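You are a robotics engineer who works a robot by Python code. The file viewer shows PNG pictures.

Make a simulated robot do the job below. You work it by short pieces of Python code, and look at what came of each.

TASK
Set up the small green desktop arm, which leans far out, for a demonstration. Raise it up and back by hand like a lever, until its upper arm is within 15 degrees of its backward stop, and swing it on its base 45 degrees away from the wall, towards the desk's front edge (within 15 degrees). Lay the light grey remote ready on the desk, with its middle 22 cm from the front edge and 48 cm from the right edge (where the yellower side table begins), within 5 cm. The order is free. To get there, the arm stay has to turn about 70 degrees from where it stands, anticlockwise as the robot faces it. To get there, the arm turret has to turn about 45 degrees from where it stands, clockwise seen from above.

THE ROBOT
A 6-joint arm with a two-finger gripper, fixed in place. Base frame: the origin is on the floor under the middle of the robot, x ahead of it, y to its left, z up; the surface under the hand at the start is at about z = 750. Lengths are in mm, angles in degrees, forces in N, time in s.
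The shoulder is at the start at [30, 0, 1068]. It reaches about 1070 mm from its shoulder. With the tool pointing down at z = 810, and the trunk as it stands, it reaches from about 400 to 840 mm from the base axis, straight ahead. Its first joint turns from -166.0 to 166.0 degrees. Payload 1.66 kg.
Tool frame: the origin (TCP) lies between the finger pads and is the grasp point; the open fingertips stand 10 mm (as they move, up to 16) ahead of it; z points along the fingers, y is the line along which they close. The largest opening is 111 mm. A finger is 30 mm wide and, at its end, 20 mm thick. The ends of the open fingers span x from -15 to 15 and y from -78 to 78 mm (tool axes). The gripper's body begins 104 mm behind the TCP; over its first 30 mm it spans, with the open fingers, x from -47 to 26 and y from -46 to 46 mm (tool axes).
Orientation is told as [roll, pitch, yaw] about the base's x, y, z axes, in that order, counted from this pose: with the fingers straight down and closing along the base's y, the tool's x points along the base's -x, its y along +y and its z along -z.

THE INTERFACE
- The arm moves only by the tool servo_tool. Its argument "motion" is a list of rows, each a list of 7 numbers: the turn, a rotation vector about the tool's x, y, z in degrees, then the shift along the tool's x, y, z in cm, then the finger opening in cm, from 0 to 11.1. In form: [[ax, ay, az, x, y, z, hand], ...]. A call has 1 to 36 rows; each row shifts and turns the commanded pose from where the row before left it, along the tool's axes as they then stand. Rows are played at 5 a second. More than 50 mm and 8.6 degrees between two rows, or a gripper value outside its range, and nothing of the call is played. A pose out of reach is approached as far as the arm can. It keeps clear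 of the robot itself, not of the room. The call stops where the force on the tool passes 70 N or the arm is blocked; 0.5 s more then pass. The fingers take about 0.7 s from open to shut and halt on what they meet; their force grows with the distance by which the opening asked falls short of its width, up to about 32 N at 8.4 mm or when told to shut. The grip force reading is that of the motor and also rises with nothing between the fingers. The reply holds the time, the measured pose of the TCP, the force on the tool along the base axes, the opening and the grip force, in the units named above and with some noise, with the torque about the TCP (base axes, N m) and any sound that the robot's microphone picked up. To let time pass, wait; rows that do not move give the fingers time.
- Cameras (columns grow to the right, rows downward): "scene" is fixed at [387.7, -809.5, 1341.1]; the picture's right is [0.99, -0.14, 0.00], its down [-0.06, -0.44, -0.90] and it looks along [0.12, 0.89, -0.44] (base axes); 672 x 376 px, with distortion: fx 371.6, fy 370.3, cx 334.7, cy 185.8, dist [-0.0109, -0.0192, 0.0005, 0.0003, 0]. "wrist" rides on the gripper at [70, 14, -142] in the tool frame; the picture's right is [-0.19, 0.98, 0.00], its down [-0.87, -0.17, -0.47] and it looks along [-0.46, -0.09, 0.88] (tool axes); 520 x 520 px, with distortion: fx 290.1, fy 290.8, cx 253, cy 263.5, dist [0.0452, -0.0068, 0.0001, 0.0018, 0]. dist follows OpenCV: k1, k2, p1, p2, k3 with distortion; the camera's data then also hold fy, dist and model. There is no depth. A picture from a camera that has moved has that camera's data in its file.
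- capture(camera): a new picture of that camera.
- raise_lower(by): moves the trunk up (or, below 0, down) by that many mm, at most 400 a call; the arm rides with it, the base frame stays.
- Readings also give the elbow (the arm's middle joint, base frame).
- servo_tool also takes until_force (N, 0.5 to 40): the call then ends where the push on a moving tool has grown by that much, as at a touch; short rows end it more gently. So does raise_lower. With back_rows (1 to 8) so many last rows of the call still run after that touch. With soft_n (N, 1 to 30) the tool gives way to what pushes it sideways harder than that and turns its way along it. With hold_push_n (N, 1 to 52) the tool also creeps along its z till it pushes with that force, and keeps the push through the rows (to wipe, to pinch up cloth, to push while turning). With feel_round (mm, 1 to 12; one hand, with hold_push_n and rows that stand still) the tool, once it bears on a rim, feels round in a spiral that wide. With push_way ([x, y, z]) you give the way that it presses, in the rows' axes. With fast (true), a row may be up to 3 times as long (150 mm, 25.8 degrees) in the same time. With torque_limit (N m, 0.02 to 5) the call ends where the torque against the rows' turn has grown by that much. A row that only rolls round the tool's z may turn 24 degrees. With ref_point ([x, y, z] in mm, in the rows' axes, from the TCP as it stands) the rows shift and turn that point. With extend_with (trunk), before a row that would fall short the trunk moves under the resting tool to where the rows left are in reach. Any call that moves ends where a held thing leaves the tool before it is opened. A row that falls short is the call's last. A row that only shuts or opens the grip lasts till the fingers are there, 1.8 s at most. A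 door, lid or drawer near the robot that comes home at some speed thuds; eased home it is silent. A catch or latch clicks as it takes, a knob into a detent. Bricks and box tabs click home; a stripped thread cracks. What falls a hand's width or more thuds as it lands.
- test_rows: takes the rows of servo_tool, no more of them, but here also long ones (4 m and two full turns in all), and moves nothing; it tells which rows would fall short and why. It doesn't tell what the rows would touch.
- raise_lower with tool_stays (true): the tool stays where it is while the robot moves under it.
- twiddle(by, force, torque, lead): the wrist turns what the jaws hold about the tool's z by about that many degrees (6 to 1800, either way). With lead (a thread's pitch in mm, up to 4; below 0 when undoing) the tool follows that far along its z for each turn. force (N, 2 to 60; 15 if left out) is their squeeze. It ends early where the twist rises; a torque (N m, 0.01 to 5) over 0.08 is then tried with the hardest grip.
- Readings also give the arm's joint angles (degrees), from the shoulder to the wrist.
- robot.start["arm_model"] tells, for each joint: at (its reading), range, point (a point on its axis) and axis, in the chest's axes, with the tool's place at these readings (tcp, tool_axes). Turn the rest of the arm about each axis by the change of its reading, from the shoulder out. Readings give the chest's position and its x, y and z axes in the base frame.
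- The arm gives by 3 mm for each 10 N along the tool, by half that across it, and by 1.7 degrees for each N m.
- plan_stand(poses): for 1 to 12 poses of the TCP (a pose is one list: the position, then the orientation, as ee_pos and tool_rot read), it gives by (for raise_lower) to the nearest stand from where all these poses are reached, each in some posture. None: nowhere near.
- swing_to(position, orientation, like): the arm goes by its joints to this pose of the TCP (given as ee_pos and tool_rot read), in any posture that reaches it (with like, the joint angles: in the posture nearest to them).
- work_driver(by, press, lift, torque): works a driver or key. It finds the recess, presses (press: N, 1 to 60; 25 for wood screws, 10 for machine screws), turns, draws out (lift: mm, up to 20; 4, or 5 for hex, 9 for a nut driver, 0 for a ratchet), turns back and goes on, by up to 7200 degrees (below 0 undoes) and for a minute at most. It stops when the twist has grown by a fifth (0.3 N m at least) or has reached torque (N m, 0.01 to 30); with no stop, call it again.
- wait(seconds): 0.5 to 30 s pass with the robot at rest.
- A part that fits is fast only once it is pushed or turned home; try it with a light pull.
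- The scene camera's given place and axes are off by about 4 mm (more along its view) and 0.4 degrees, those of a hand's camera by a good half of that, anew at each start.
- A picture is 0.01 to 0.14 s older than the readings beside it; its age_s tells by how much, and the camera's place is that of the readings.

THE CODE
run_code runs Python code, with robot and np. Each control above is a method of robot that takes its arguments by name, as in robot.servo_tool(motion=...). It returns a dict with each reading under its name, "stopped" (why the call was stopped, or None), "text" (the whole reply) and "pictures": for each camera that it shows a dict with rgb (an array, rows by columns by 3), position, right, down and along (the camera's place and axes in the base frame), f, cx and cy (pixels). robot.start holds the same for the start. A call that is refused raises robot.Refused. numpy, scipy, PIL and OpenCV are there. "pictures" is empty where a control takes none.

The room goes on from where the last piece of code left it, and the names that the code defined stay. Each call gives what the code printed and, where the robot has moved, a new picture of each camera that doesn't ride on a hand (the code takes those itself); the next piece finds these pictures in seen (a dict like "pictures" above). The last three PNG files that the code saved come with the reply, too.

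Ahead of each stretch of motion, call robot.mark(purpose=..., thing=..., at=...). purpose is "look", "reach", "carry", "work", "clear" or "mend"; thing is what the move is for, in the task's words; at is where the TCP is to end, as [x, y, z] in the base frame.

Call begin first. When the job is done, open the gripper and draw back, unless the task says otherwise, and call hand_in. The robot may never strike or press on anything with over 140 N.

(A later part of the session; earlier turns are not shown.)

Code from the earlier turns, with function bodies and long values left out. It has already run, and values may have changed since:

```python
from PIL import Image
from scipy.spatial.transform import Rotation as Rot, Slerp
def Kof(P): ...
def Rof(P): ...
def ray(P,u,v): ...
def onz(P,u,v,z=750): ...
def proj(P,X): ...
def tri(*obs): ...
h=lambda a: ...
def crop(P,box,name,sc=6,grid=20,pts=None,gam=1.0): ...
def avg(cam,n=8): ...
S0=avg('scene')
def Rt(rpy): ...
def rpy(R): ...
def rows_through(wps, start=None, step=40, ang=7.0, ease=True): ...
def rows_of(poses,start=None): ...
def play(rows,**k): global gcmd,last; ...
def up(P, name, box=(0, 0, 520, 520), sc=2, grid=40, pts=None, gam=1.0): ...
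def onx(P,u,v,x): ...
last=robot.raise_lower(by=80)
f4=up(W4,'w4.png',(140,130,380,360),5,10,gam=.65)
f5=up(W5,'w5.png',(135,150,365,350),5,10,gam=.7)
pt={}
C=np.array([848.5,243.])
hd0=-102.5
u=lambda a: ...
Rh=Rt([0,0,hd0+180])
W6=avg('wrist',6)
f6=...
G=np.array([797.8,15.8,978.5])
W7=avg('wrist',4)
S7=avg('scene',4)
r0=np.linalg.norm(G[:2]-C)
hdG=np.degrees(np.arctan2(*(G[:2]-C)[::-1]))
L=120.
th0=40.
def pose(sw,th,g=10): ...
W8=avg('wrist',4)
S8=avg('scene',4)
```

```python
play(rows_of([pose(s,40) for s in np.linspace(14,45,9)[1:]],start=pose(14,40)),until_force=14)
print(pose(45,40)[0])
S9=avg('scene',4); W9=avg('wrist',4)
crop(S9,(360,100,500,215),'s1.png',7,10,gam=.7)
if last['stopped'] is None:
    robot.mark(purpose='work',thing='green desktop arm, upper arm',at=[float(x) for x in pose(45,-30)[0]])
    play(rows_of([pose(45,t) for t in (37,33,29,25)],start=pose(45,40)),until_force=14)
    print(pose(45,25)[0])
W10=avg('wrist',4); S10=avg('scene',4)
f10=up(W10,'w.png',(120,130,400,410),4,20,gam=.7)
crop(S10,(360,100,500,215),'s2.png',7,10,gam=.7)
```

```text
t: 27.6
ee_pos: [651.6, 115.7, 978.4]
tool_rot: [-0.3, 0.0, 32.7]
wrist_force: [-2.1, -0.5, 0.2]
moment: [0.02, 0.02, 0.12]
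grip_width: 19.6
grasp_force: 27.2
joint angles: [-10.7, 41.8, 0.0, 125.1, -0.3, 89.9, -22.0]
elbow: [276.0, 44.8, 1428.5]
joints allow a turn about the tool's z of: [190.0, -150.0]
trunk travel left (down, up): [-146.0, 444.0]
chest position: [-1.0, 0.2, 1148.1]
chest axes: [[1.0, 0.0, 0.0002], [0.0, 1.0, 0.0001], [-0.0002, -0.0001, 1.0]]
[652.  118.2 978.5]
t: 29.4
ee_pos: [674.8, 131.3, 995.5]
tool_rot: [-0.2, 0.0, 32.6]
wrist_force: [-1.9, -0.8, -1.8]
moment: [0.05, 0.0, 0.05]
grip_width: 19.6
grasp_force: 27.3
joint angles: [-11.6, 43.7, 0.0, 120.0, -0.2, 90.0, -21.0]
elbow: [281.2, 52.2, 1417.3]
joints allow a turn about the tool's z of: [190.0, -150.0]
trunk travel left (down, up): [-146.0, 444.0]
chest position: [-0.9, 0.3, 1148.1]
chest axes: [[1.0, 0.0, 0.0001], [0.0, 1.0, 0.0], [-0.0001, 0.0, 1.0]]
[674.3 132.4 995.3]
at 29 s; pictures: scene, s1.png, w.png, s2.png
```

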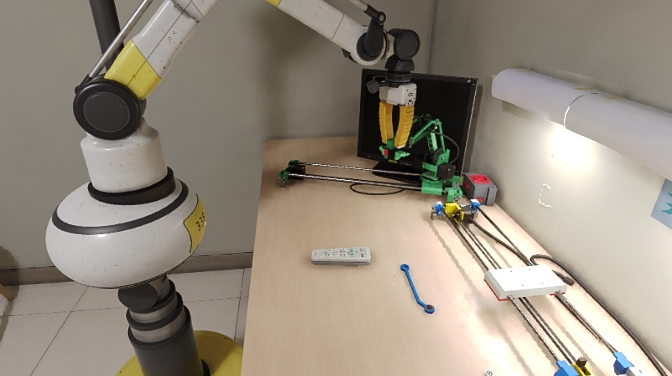

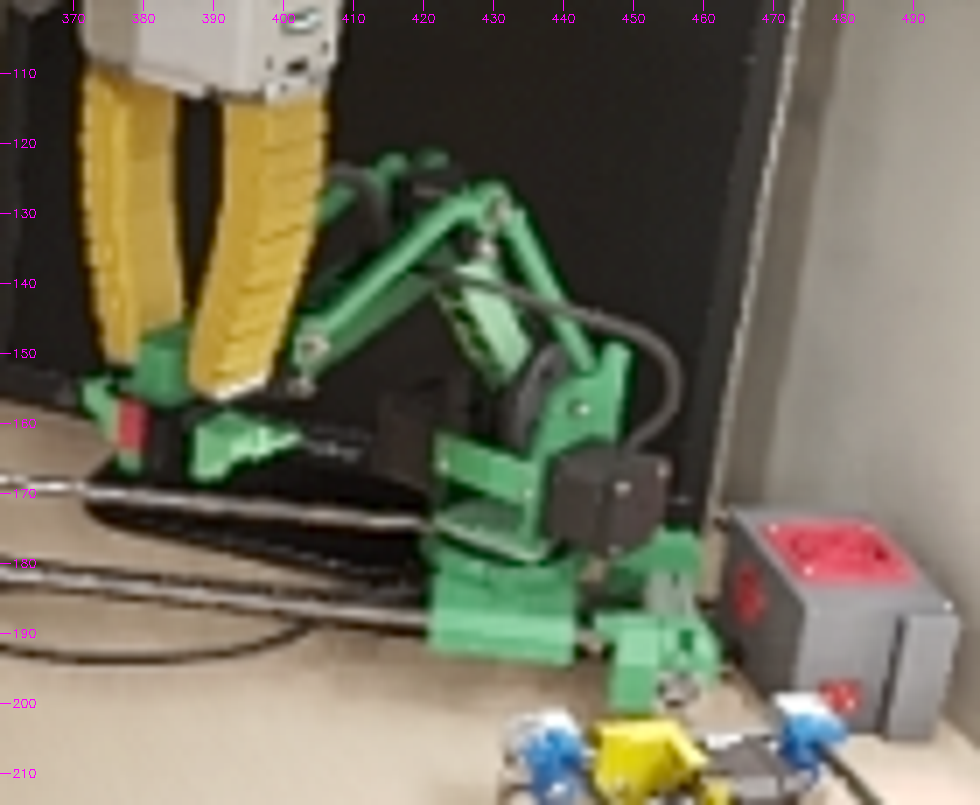

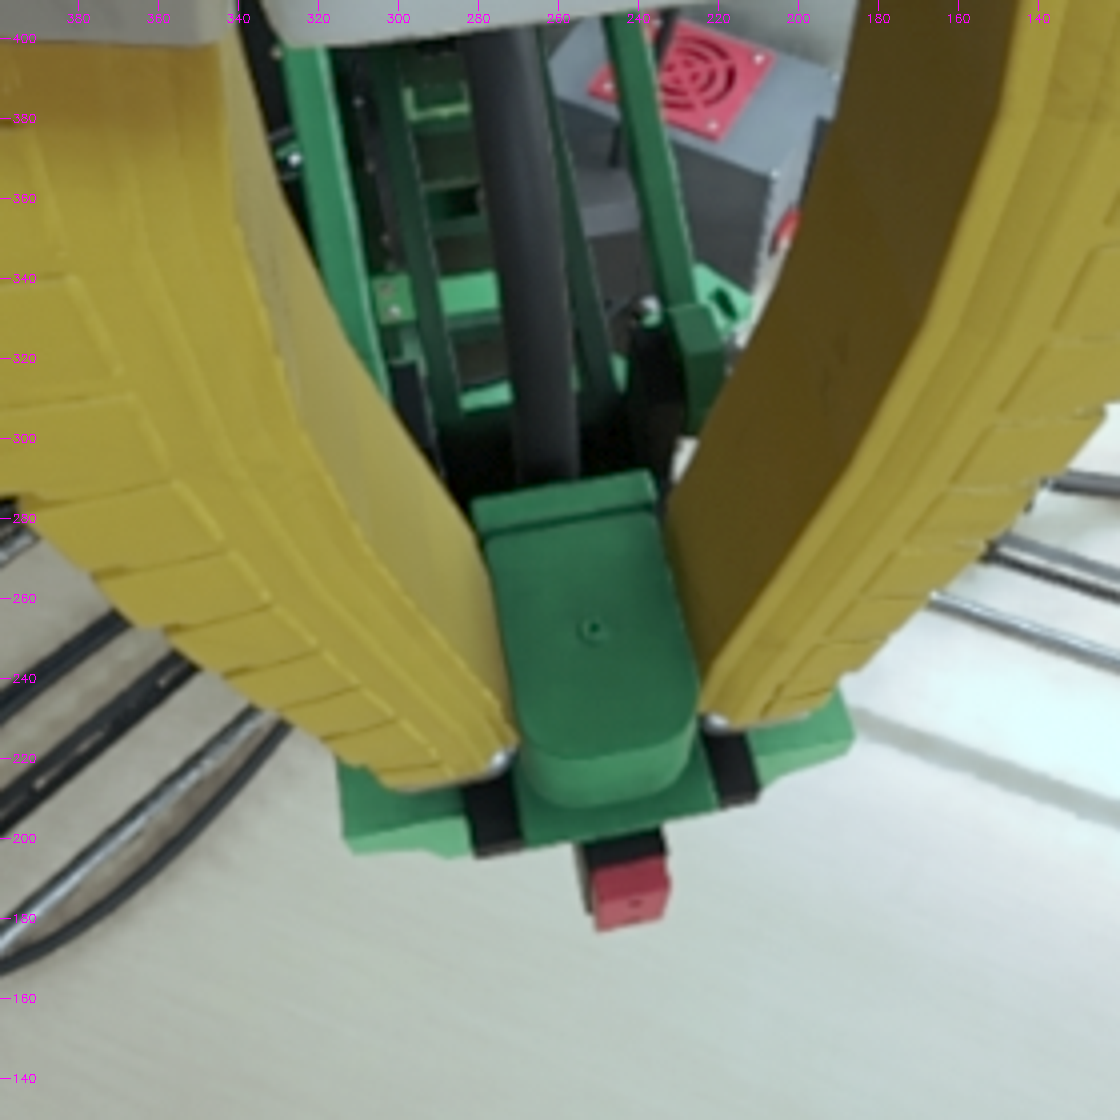

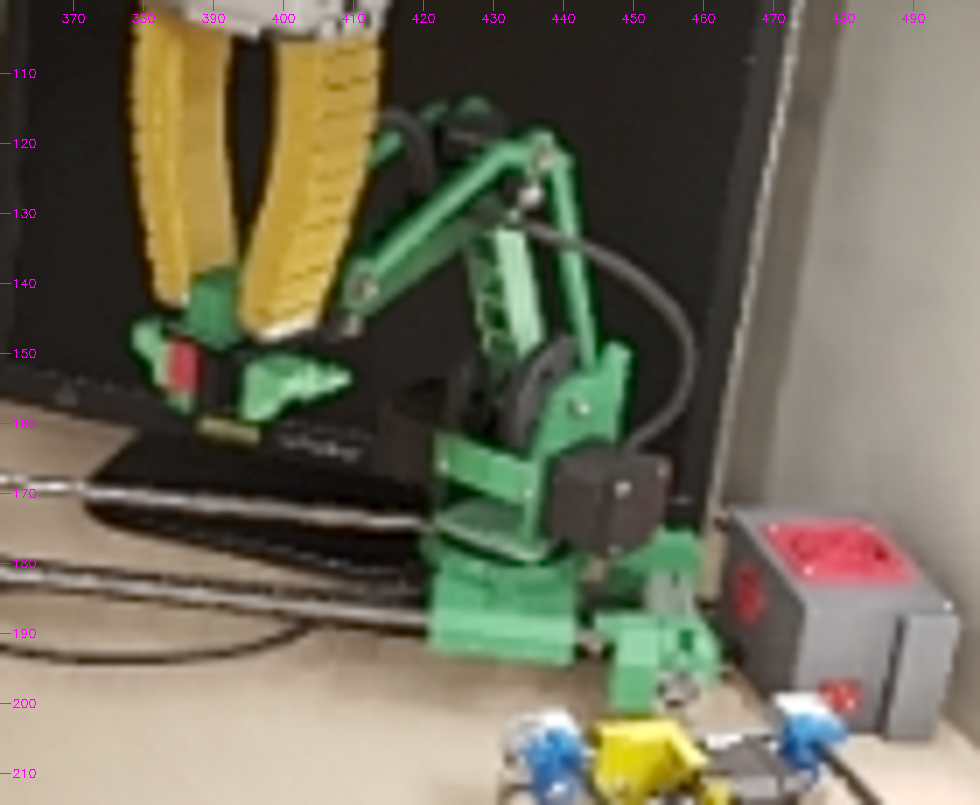

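```python
print(robot.test_rows(motion=rows_of([pose(45,t) for t in range(20,-41,-5)],start=pose(45,25)))['text'])
play(rows_of([pose(45,t) for t in (20,14,8,2,-4,-10,-15,-20)],start=pose(45,25)),until_force=10)
print(pose(45,-20)[0])
W11=avg('wrist',4); S11=avg('scene',4)
up(W11,'w.png',(120,130,400,410),4,20,gam=.7)
crop(S11,(380,60,520,215),'s2.png',7,10,gam=.7)
```

```text
every row is in reach
t: 33.6
ee_pos: [752.5, 181.1, 998.8]
tool_rot: [-0.2, 0.0, 32.7]
wrist_force: [-1.5, -0.2, -0.7]
moment: [-0.02, 0.11, 0.19]
grip_width: 19.6
grasp_force: 27.7
joint angles: [-14.2, 57.1, 0.0, 107.2, -0.2, 90.0, -18.6]
elbow: [336.1, 76.1, 1350.4]
joints allow a turn about the tool's z of: [190.0, -150.0]
trunk travel left (down, up): [-146.0, 444.0]
chest position: [-0.9, 0.4, 1148.1]
chest axes: [[1.0, 0.0, 0.0001], [0.0, 1.0, -0.0001], [-0.0001, 0.0001, 1.0]]
[751.8 181.6 999.3]
at 34 s; pictures: scene, w.png, s2.png
```

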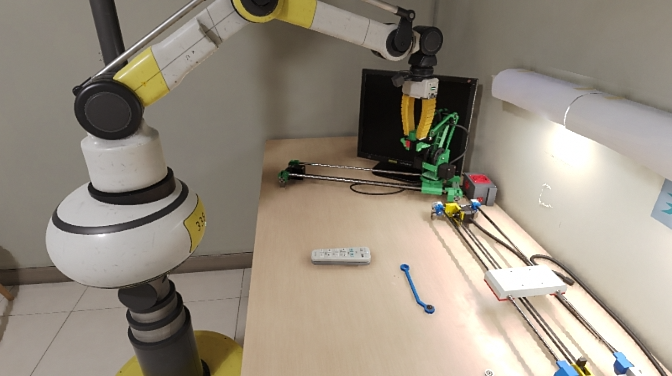

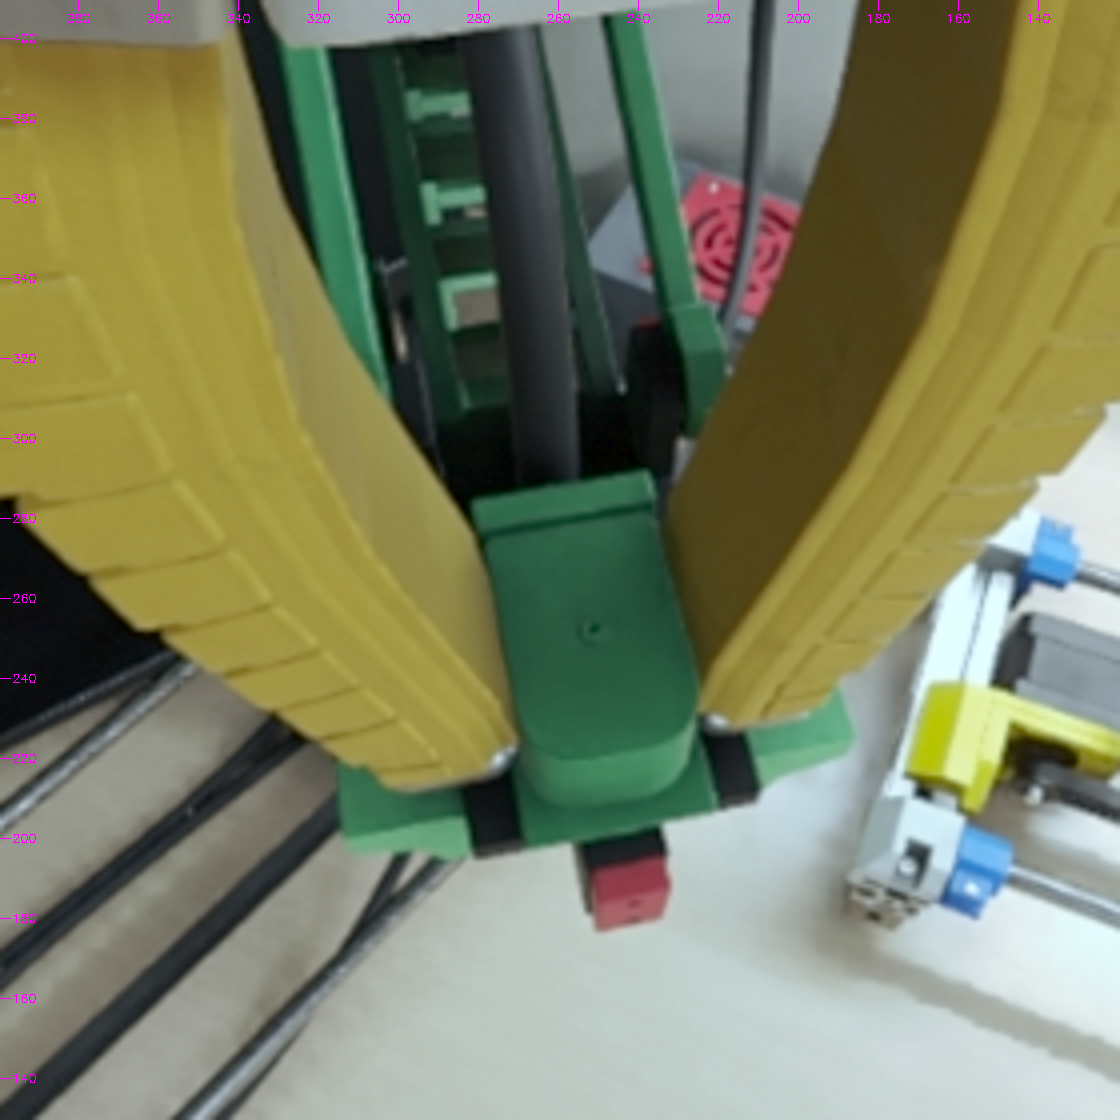

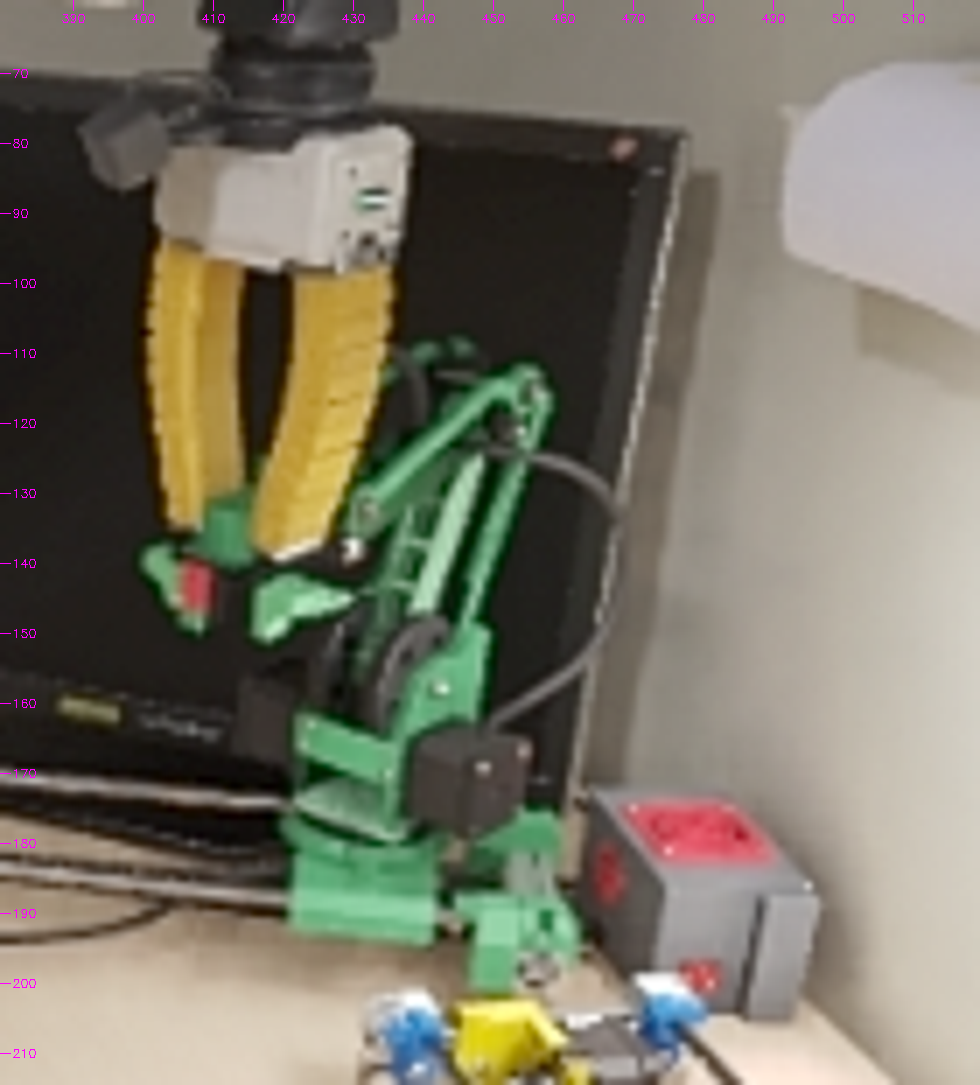

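```python
play(rows_of([pose(45,t) for t in np.arange(-21.5,-36.6,-1.5)],start=pose(45,-20)),until_force=4.5)
def theta_now():
    r=np.linalg.norm(np.array(last['ee_pos'][:2])-C); return np.degrees(np.arcsin((r-r0)/L+np.sin(np.radians(th0))))
print(theta_now(), hdG-np.degrees(np.arctan2(*(np.array(last['ee_pos'][:2])-C)[::-1])))
W12=avg('wrist',4); S12=avg('scene',4)
up(W12,'w.png',(120,130,400,410),4,20,gam=.7)
crop(S12,(380,60,520,215),'s2.png',7,10,gam=.7)
```

```text
t: 36.5
ee_pos: [775.1, 195.6, 985.1]
tool_rot: [-0.3, 0.0, 32.5]
wrist_force: [-0.8, -0.6, -0.8]
moment: [0.06, -0.07, 0.12]
grip_width: 19.6
grasp_force: 27.6
joint angles: [-14.8, 63.1, 0.0, 103.9, -0.2, 89.9, -17.9]
elbow: [354.3, 86.5, 1318.4]
joints allow a turn about the tool's z of: [190.0, -150.0]
trunk travel left (down, up): [-145.0, 445.0]
chest position: [-0.8, 0.3, 1148.1]
chest axes: [[1.0, 0.0, 0.0], [0.0, 1.0, 0.0], [0.0, 0.0, 1.0]]
stopped in row 11: the force on the tool changed by as much as was asked; the commanded pose now lies on the row's line, as far along as the tool got
-34.67997429769738 44.56704245203096
at 37 s; pictures: scene, w.png, s2.png
```

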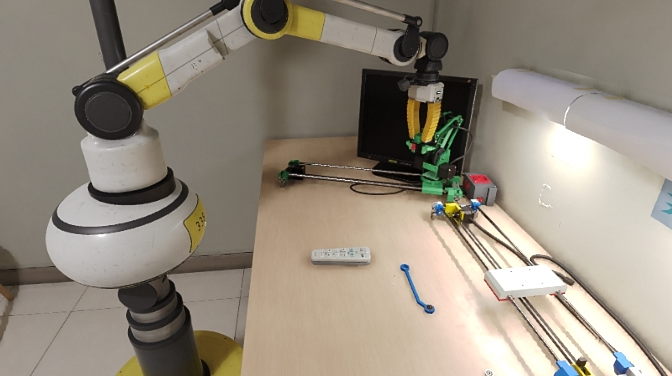

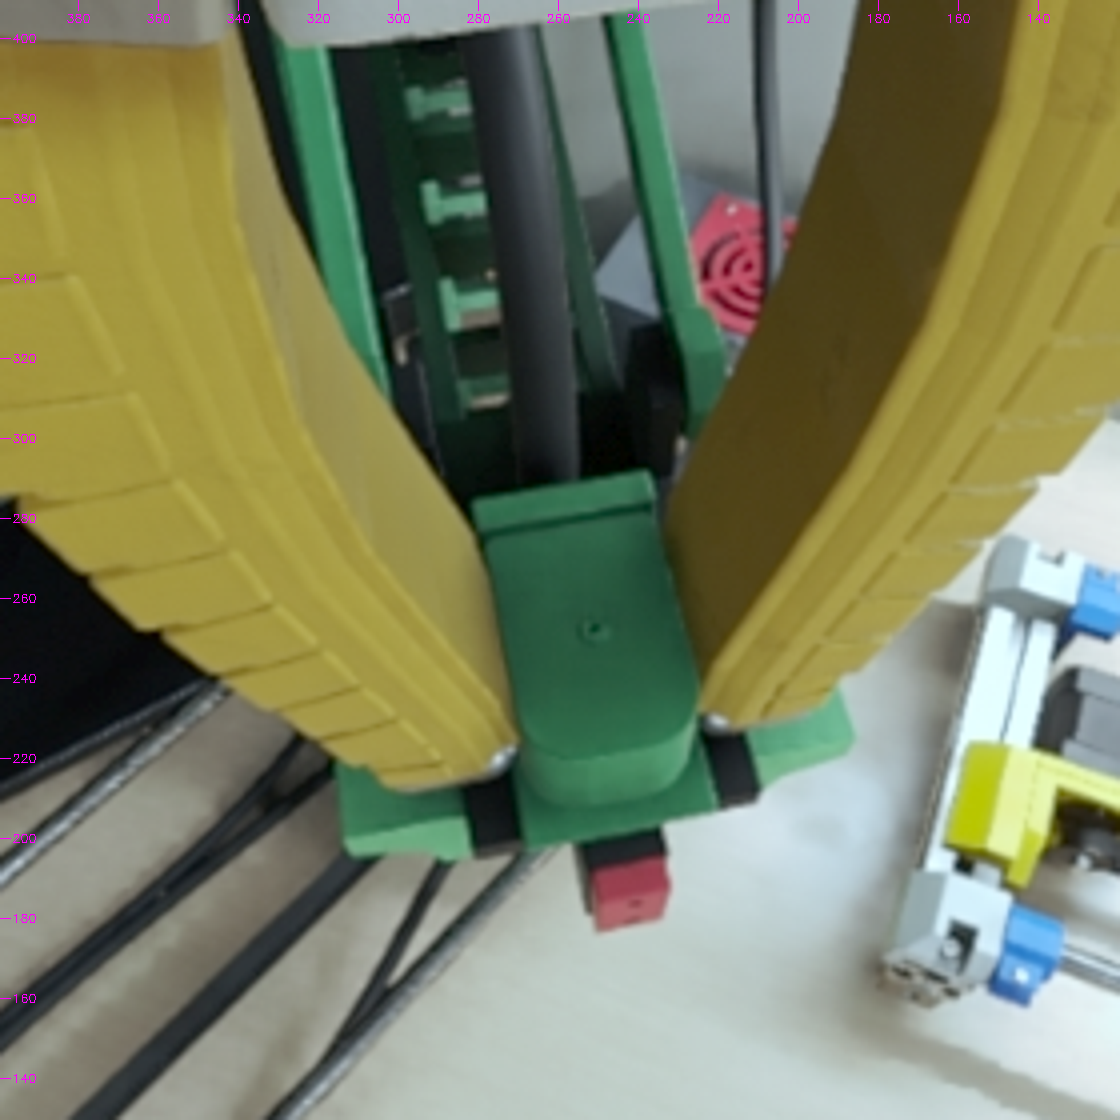

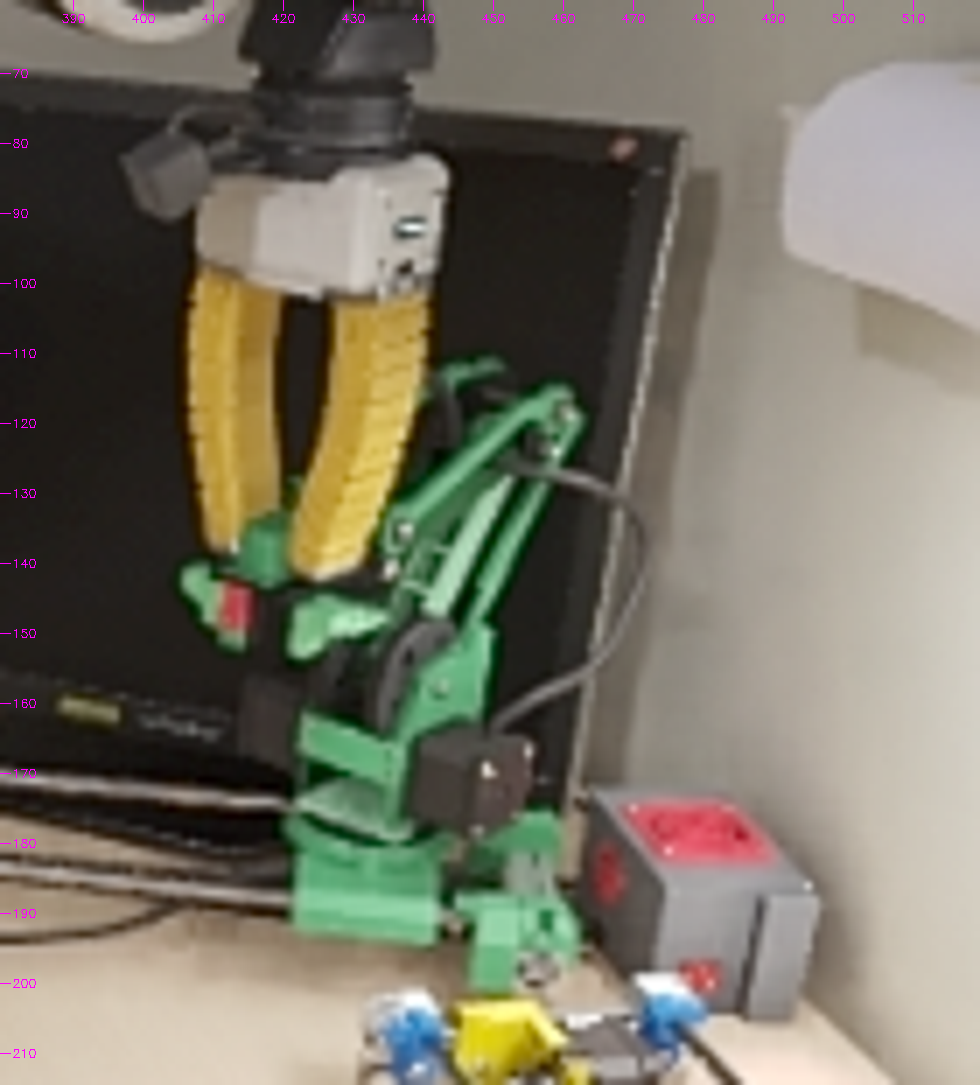

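```python
p=np.array(last['ee_pos'],float); Rn=Rt(last['tool_rot']); out=np.r_[u(hdG-45),0]
end=p+out*165+[0,0,95]
robot.mark(purpose='clear',thing='green desktop arm',at=[float(x) for x in end])
play([[0,0,0,0,0,0,5.2]]+rows_of([(p+out*4+[0,0,16],Rn,58),(p+out*18+[0,0,38],Rn,68),(p+out*48+[0,0,60],Rn,82),(p+out*88+[0,0,77],Rn,96),(p+out*130+[0,0,88],Rn,108),(end,Rn,111)]))
W13=avg('wrist',6); S13=avg('scene',6)
# predicted places after a 45 deg swing and a 74 deg raise
def moved(X,sw,th,top=True):
    X=np.array(X,float).copy()
    if top: X+=np.r_[-L*(np.sin(np.radians(th0))-np.sin(np.radians(th)))*u(hd0),L*(np.cos(np.radians(th))-np.cos(np.radians(th0)))]
    c=np.r_[C,0]; return c+Rot.from_euler('z',-sw,degrees=True).apply(X-c)
pp=[moved(pt[k],45,-34) for k in('hole','el','rear')]+[moved(pt[k],45,0,False) for k in('scr1','scr3','motor')]+[pt['carr'],pt['carr2']]
up(W13,'w.png',(140,170,380,410),4,20,gam=.7,pts=pp)
Image.fromarray(np.vstack([S0['rgb'][60:376,240:672],S13['rgb'][60:376,240:672]])).resize((864,1264),Image.LANCZOS).save('s1.png')
crop(S13,(290,230,400,285),'s2.png',9,10)
```

```text
t: 38.8
ee_pos: [636.1, 105.0, 1080.9]
tool_rot: [0.0, -0.5, 32.7]
wrist_force: [-0.2, -0.1, -0.2]
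moment: [0.0, 0.03, 0.0]
grip_width: 110.6
grasp_force: 0.0
joint angles: [-9.7, 31.5, 0.0, 113.3, 0.2, 89.5, -23.0]
elbow: [220.7, 33.4, 1468.8]
joints allow a turn about the tool's z of: [190.0, -150.0]
trunk travel left (down, up): [-145.0, 445.0]
chest position: [-0.6, 0.5, 1148.1]
chest axes: [[1.0, 0.0, -0.0002], [0.0, 1.0, -0.0002], [0.0002, 0.0002, 1.0]]
at 39 s; pictures: scene, w.png, s1.png, s2.png
```

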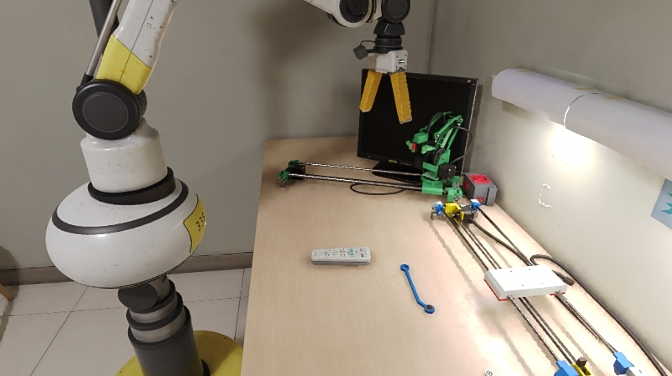

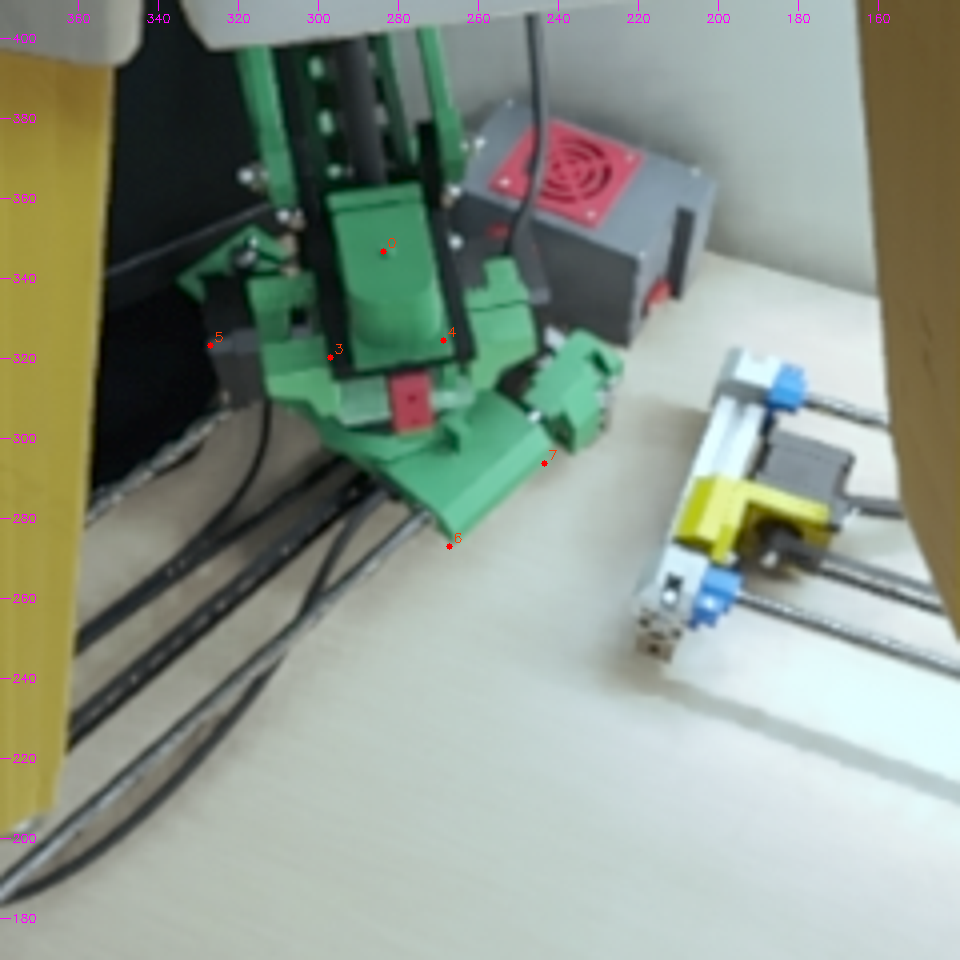

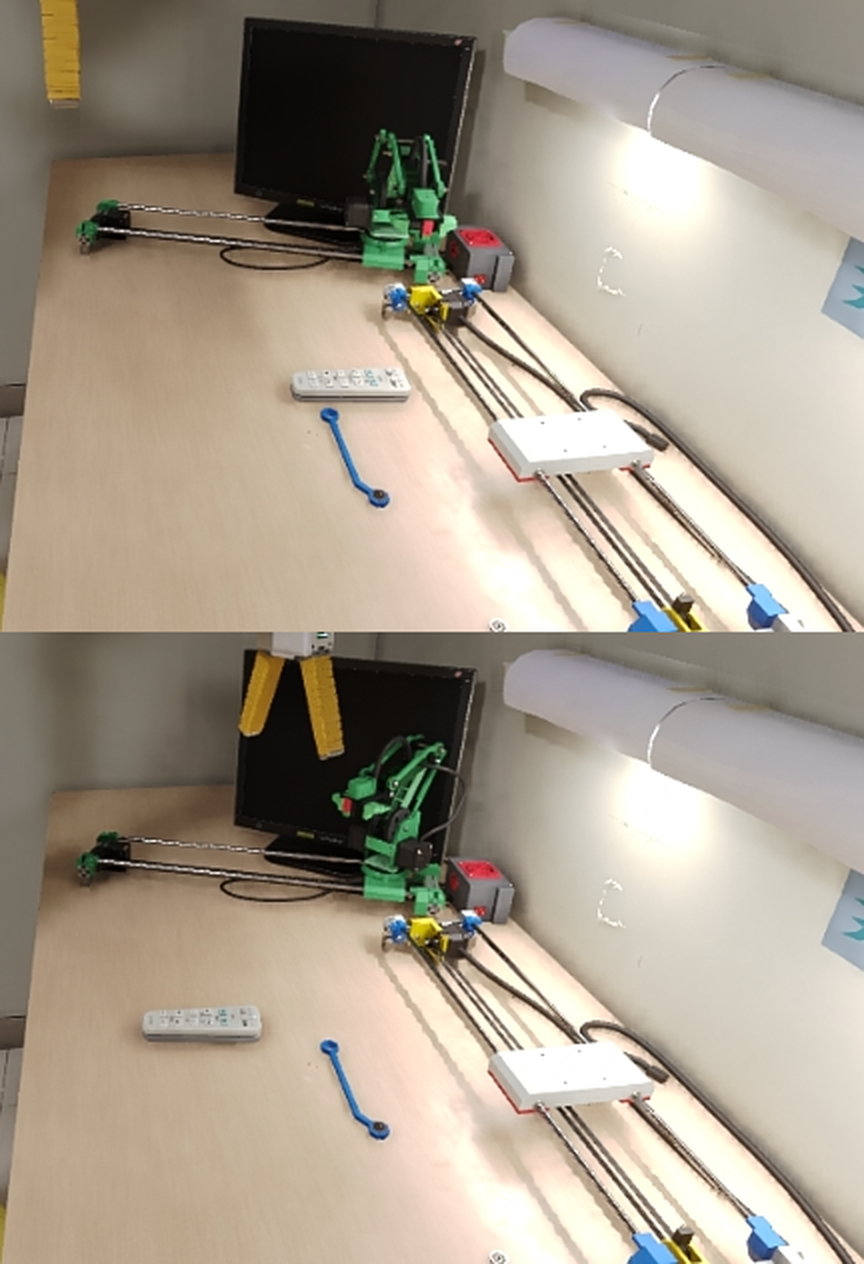

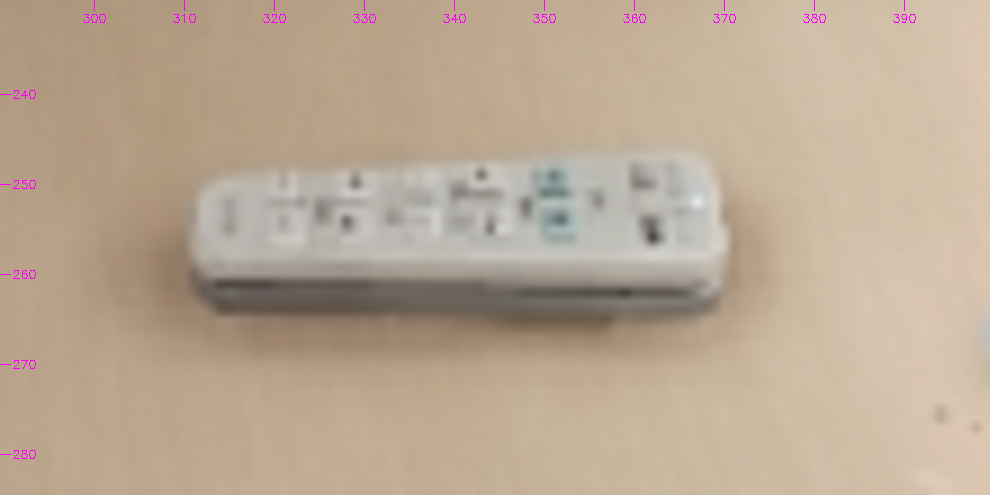

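```python
m=onz(S13,340.7,252.7,770); print(m,'from front',m[0]-283,'from seam',m[1]+538)
crop(S0,(290,230,400,285),'s1.png',6,10)
up(W13,'w.png')
```

```text
[508.  -48.6 770. ] from front 224.96246045370214 from seam 489.4382827842031
at 39 s; pictures: s1.png, w.png
```

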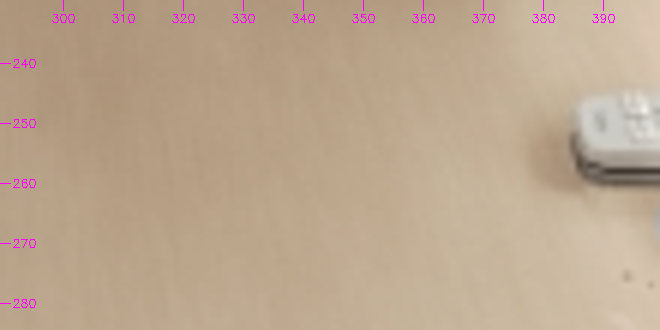

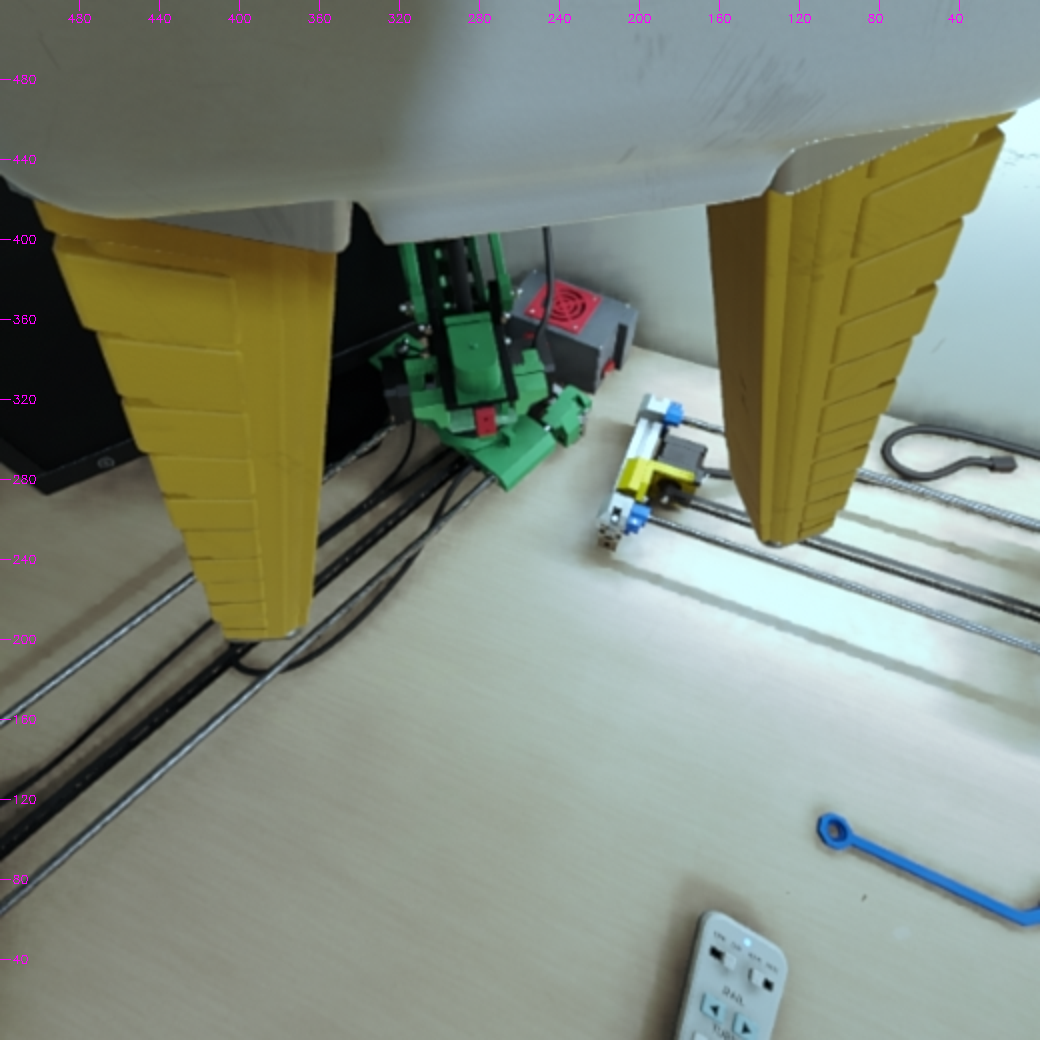

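Request:
hand_in()

```text
Handed in.
```

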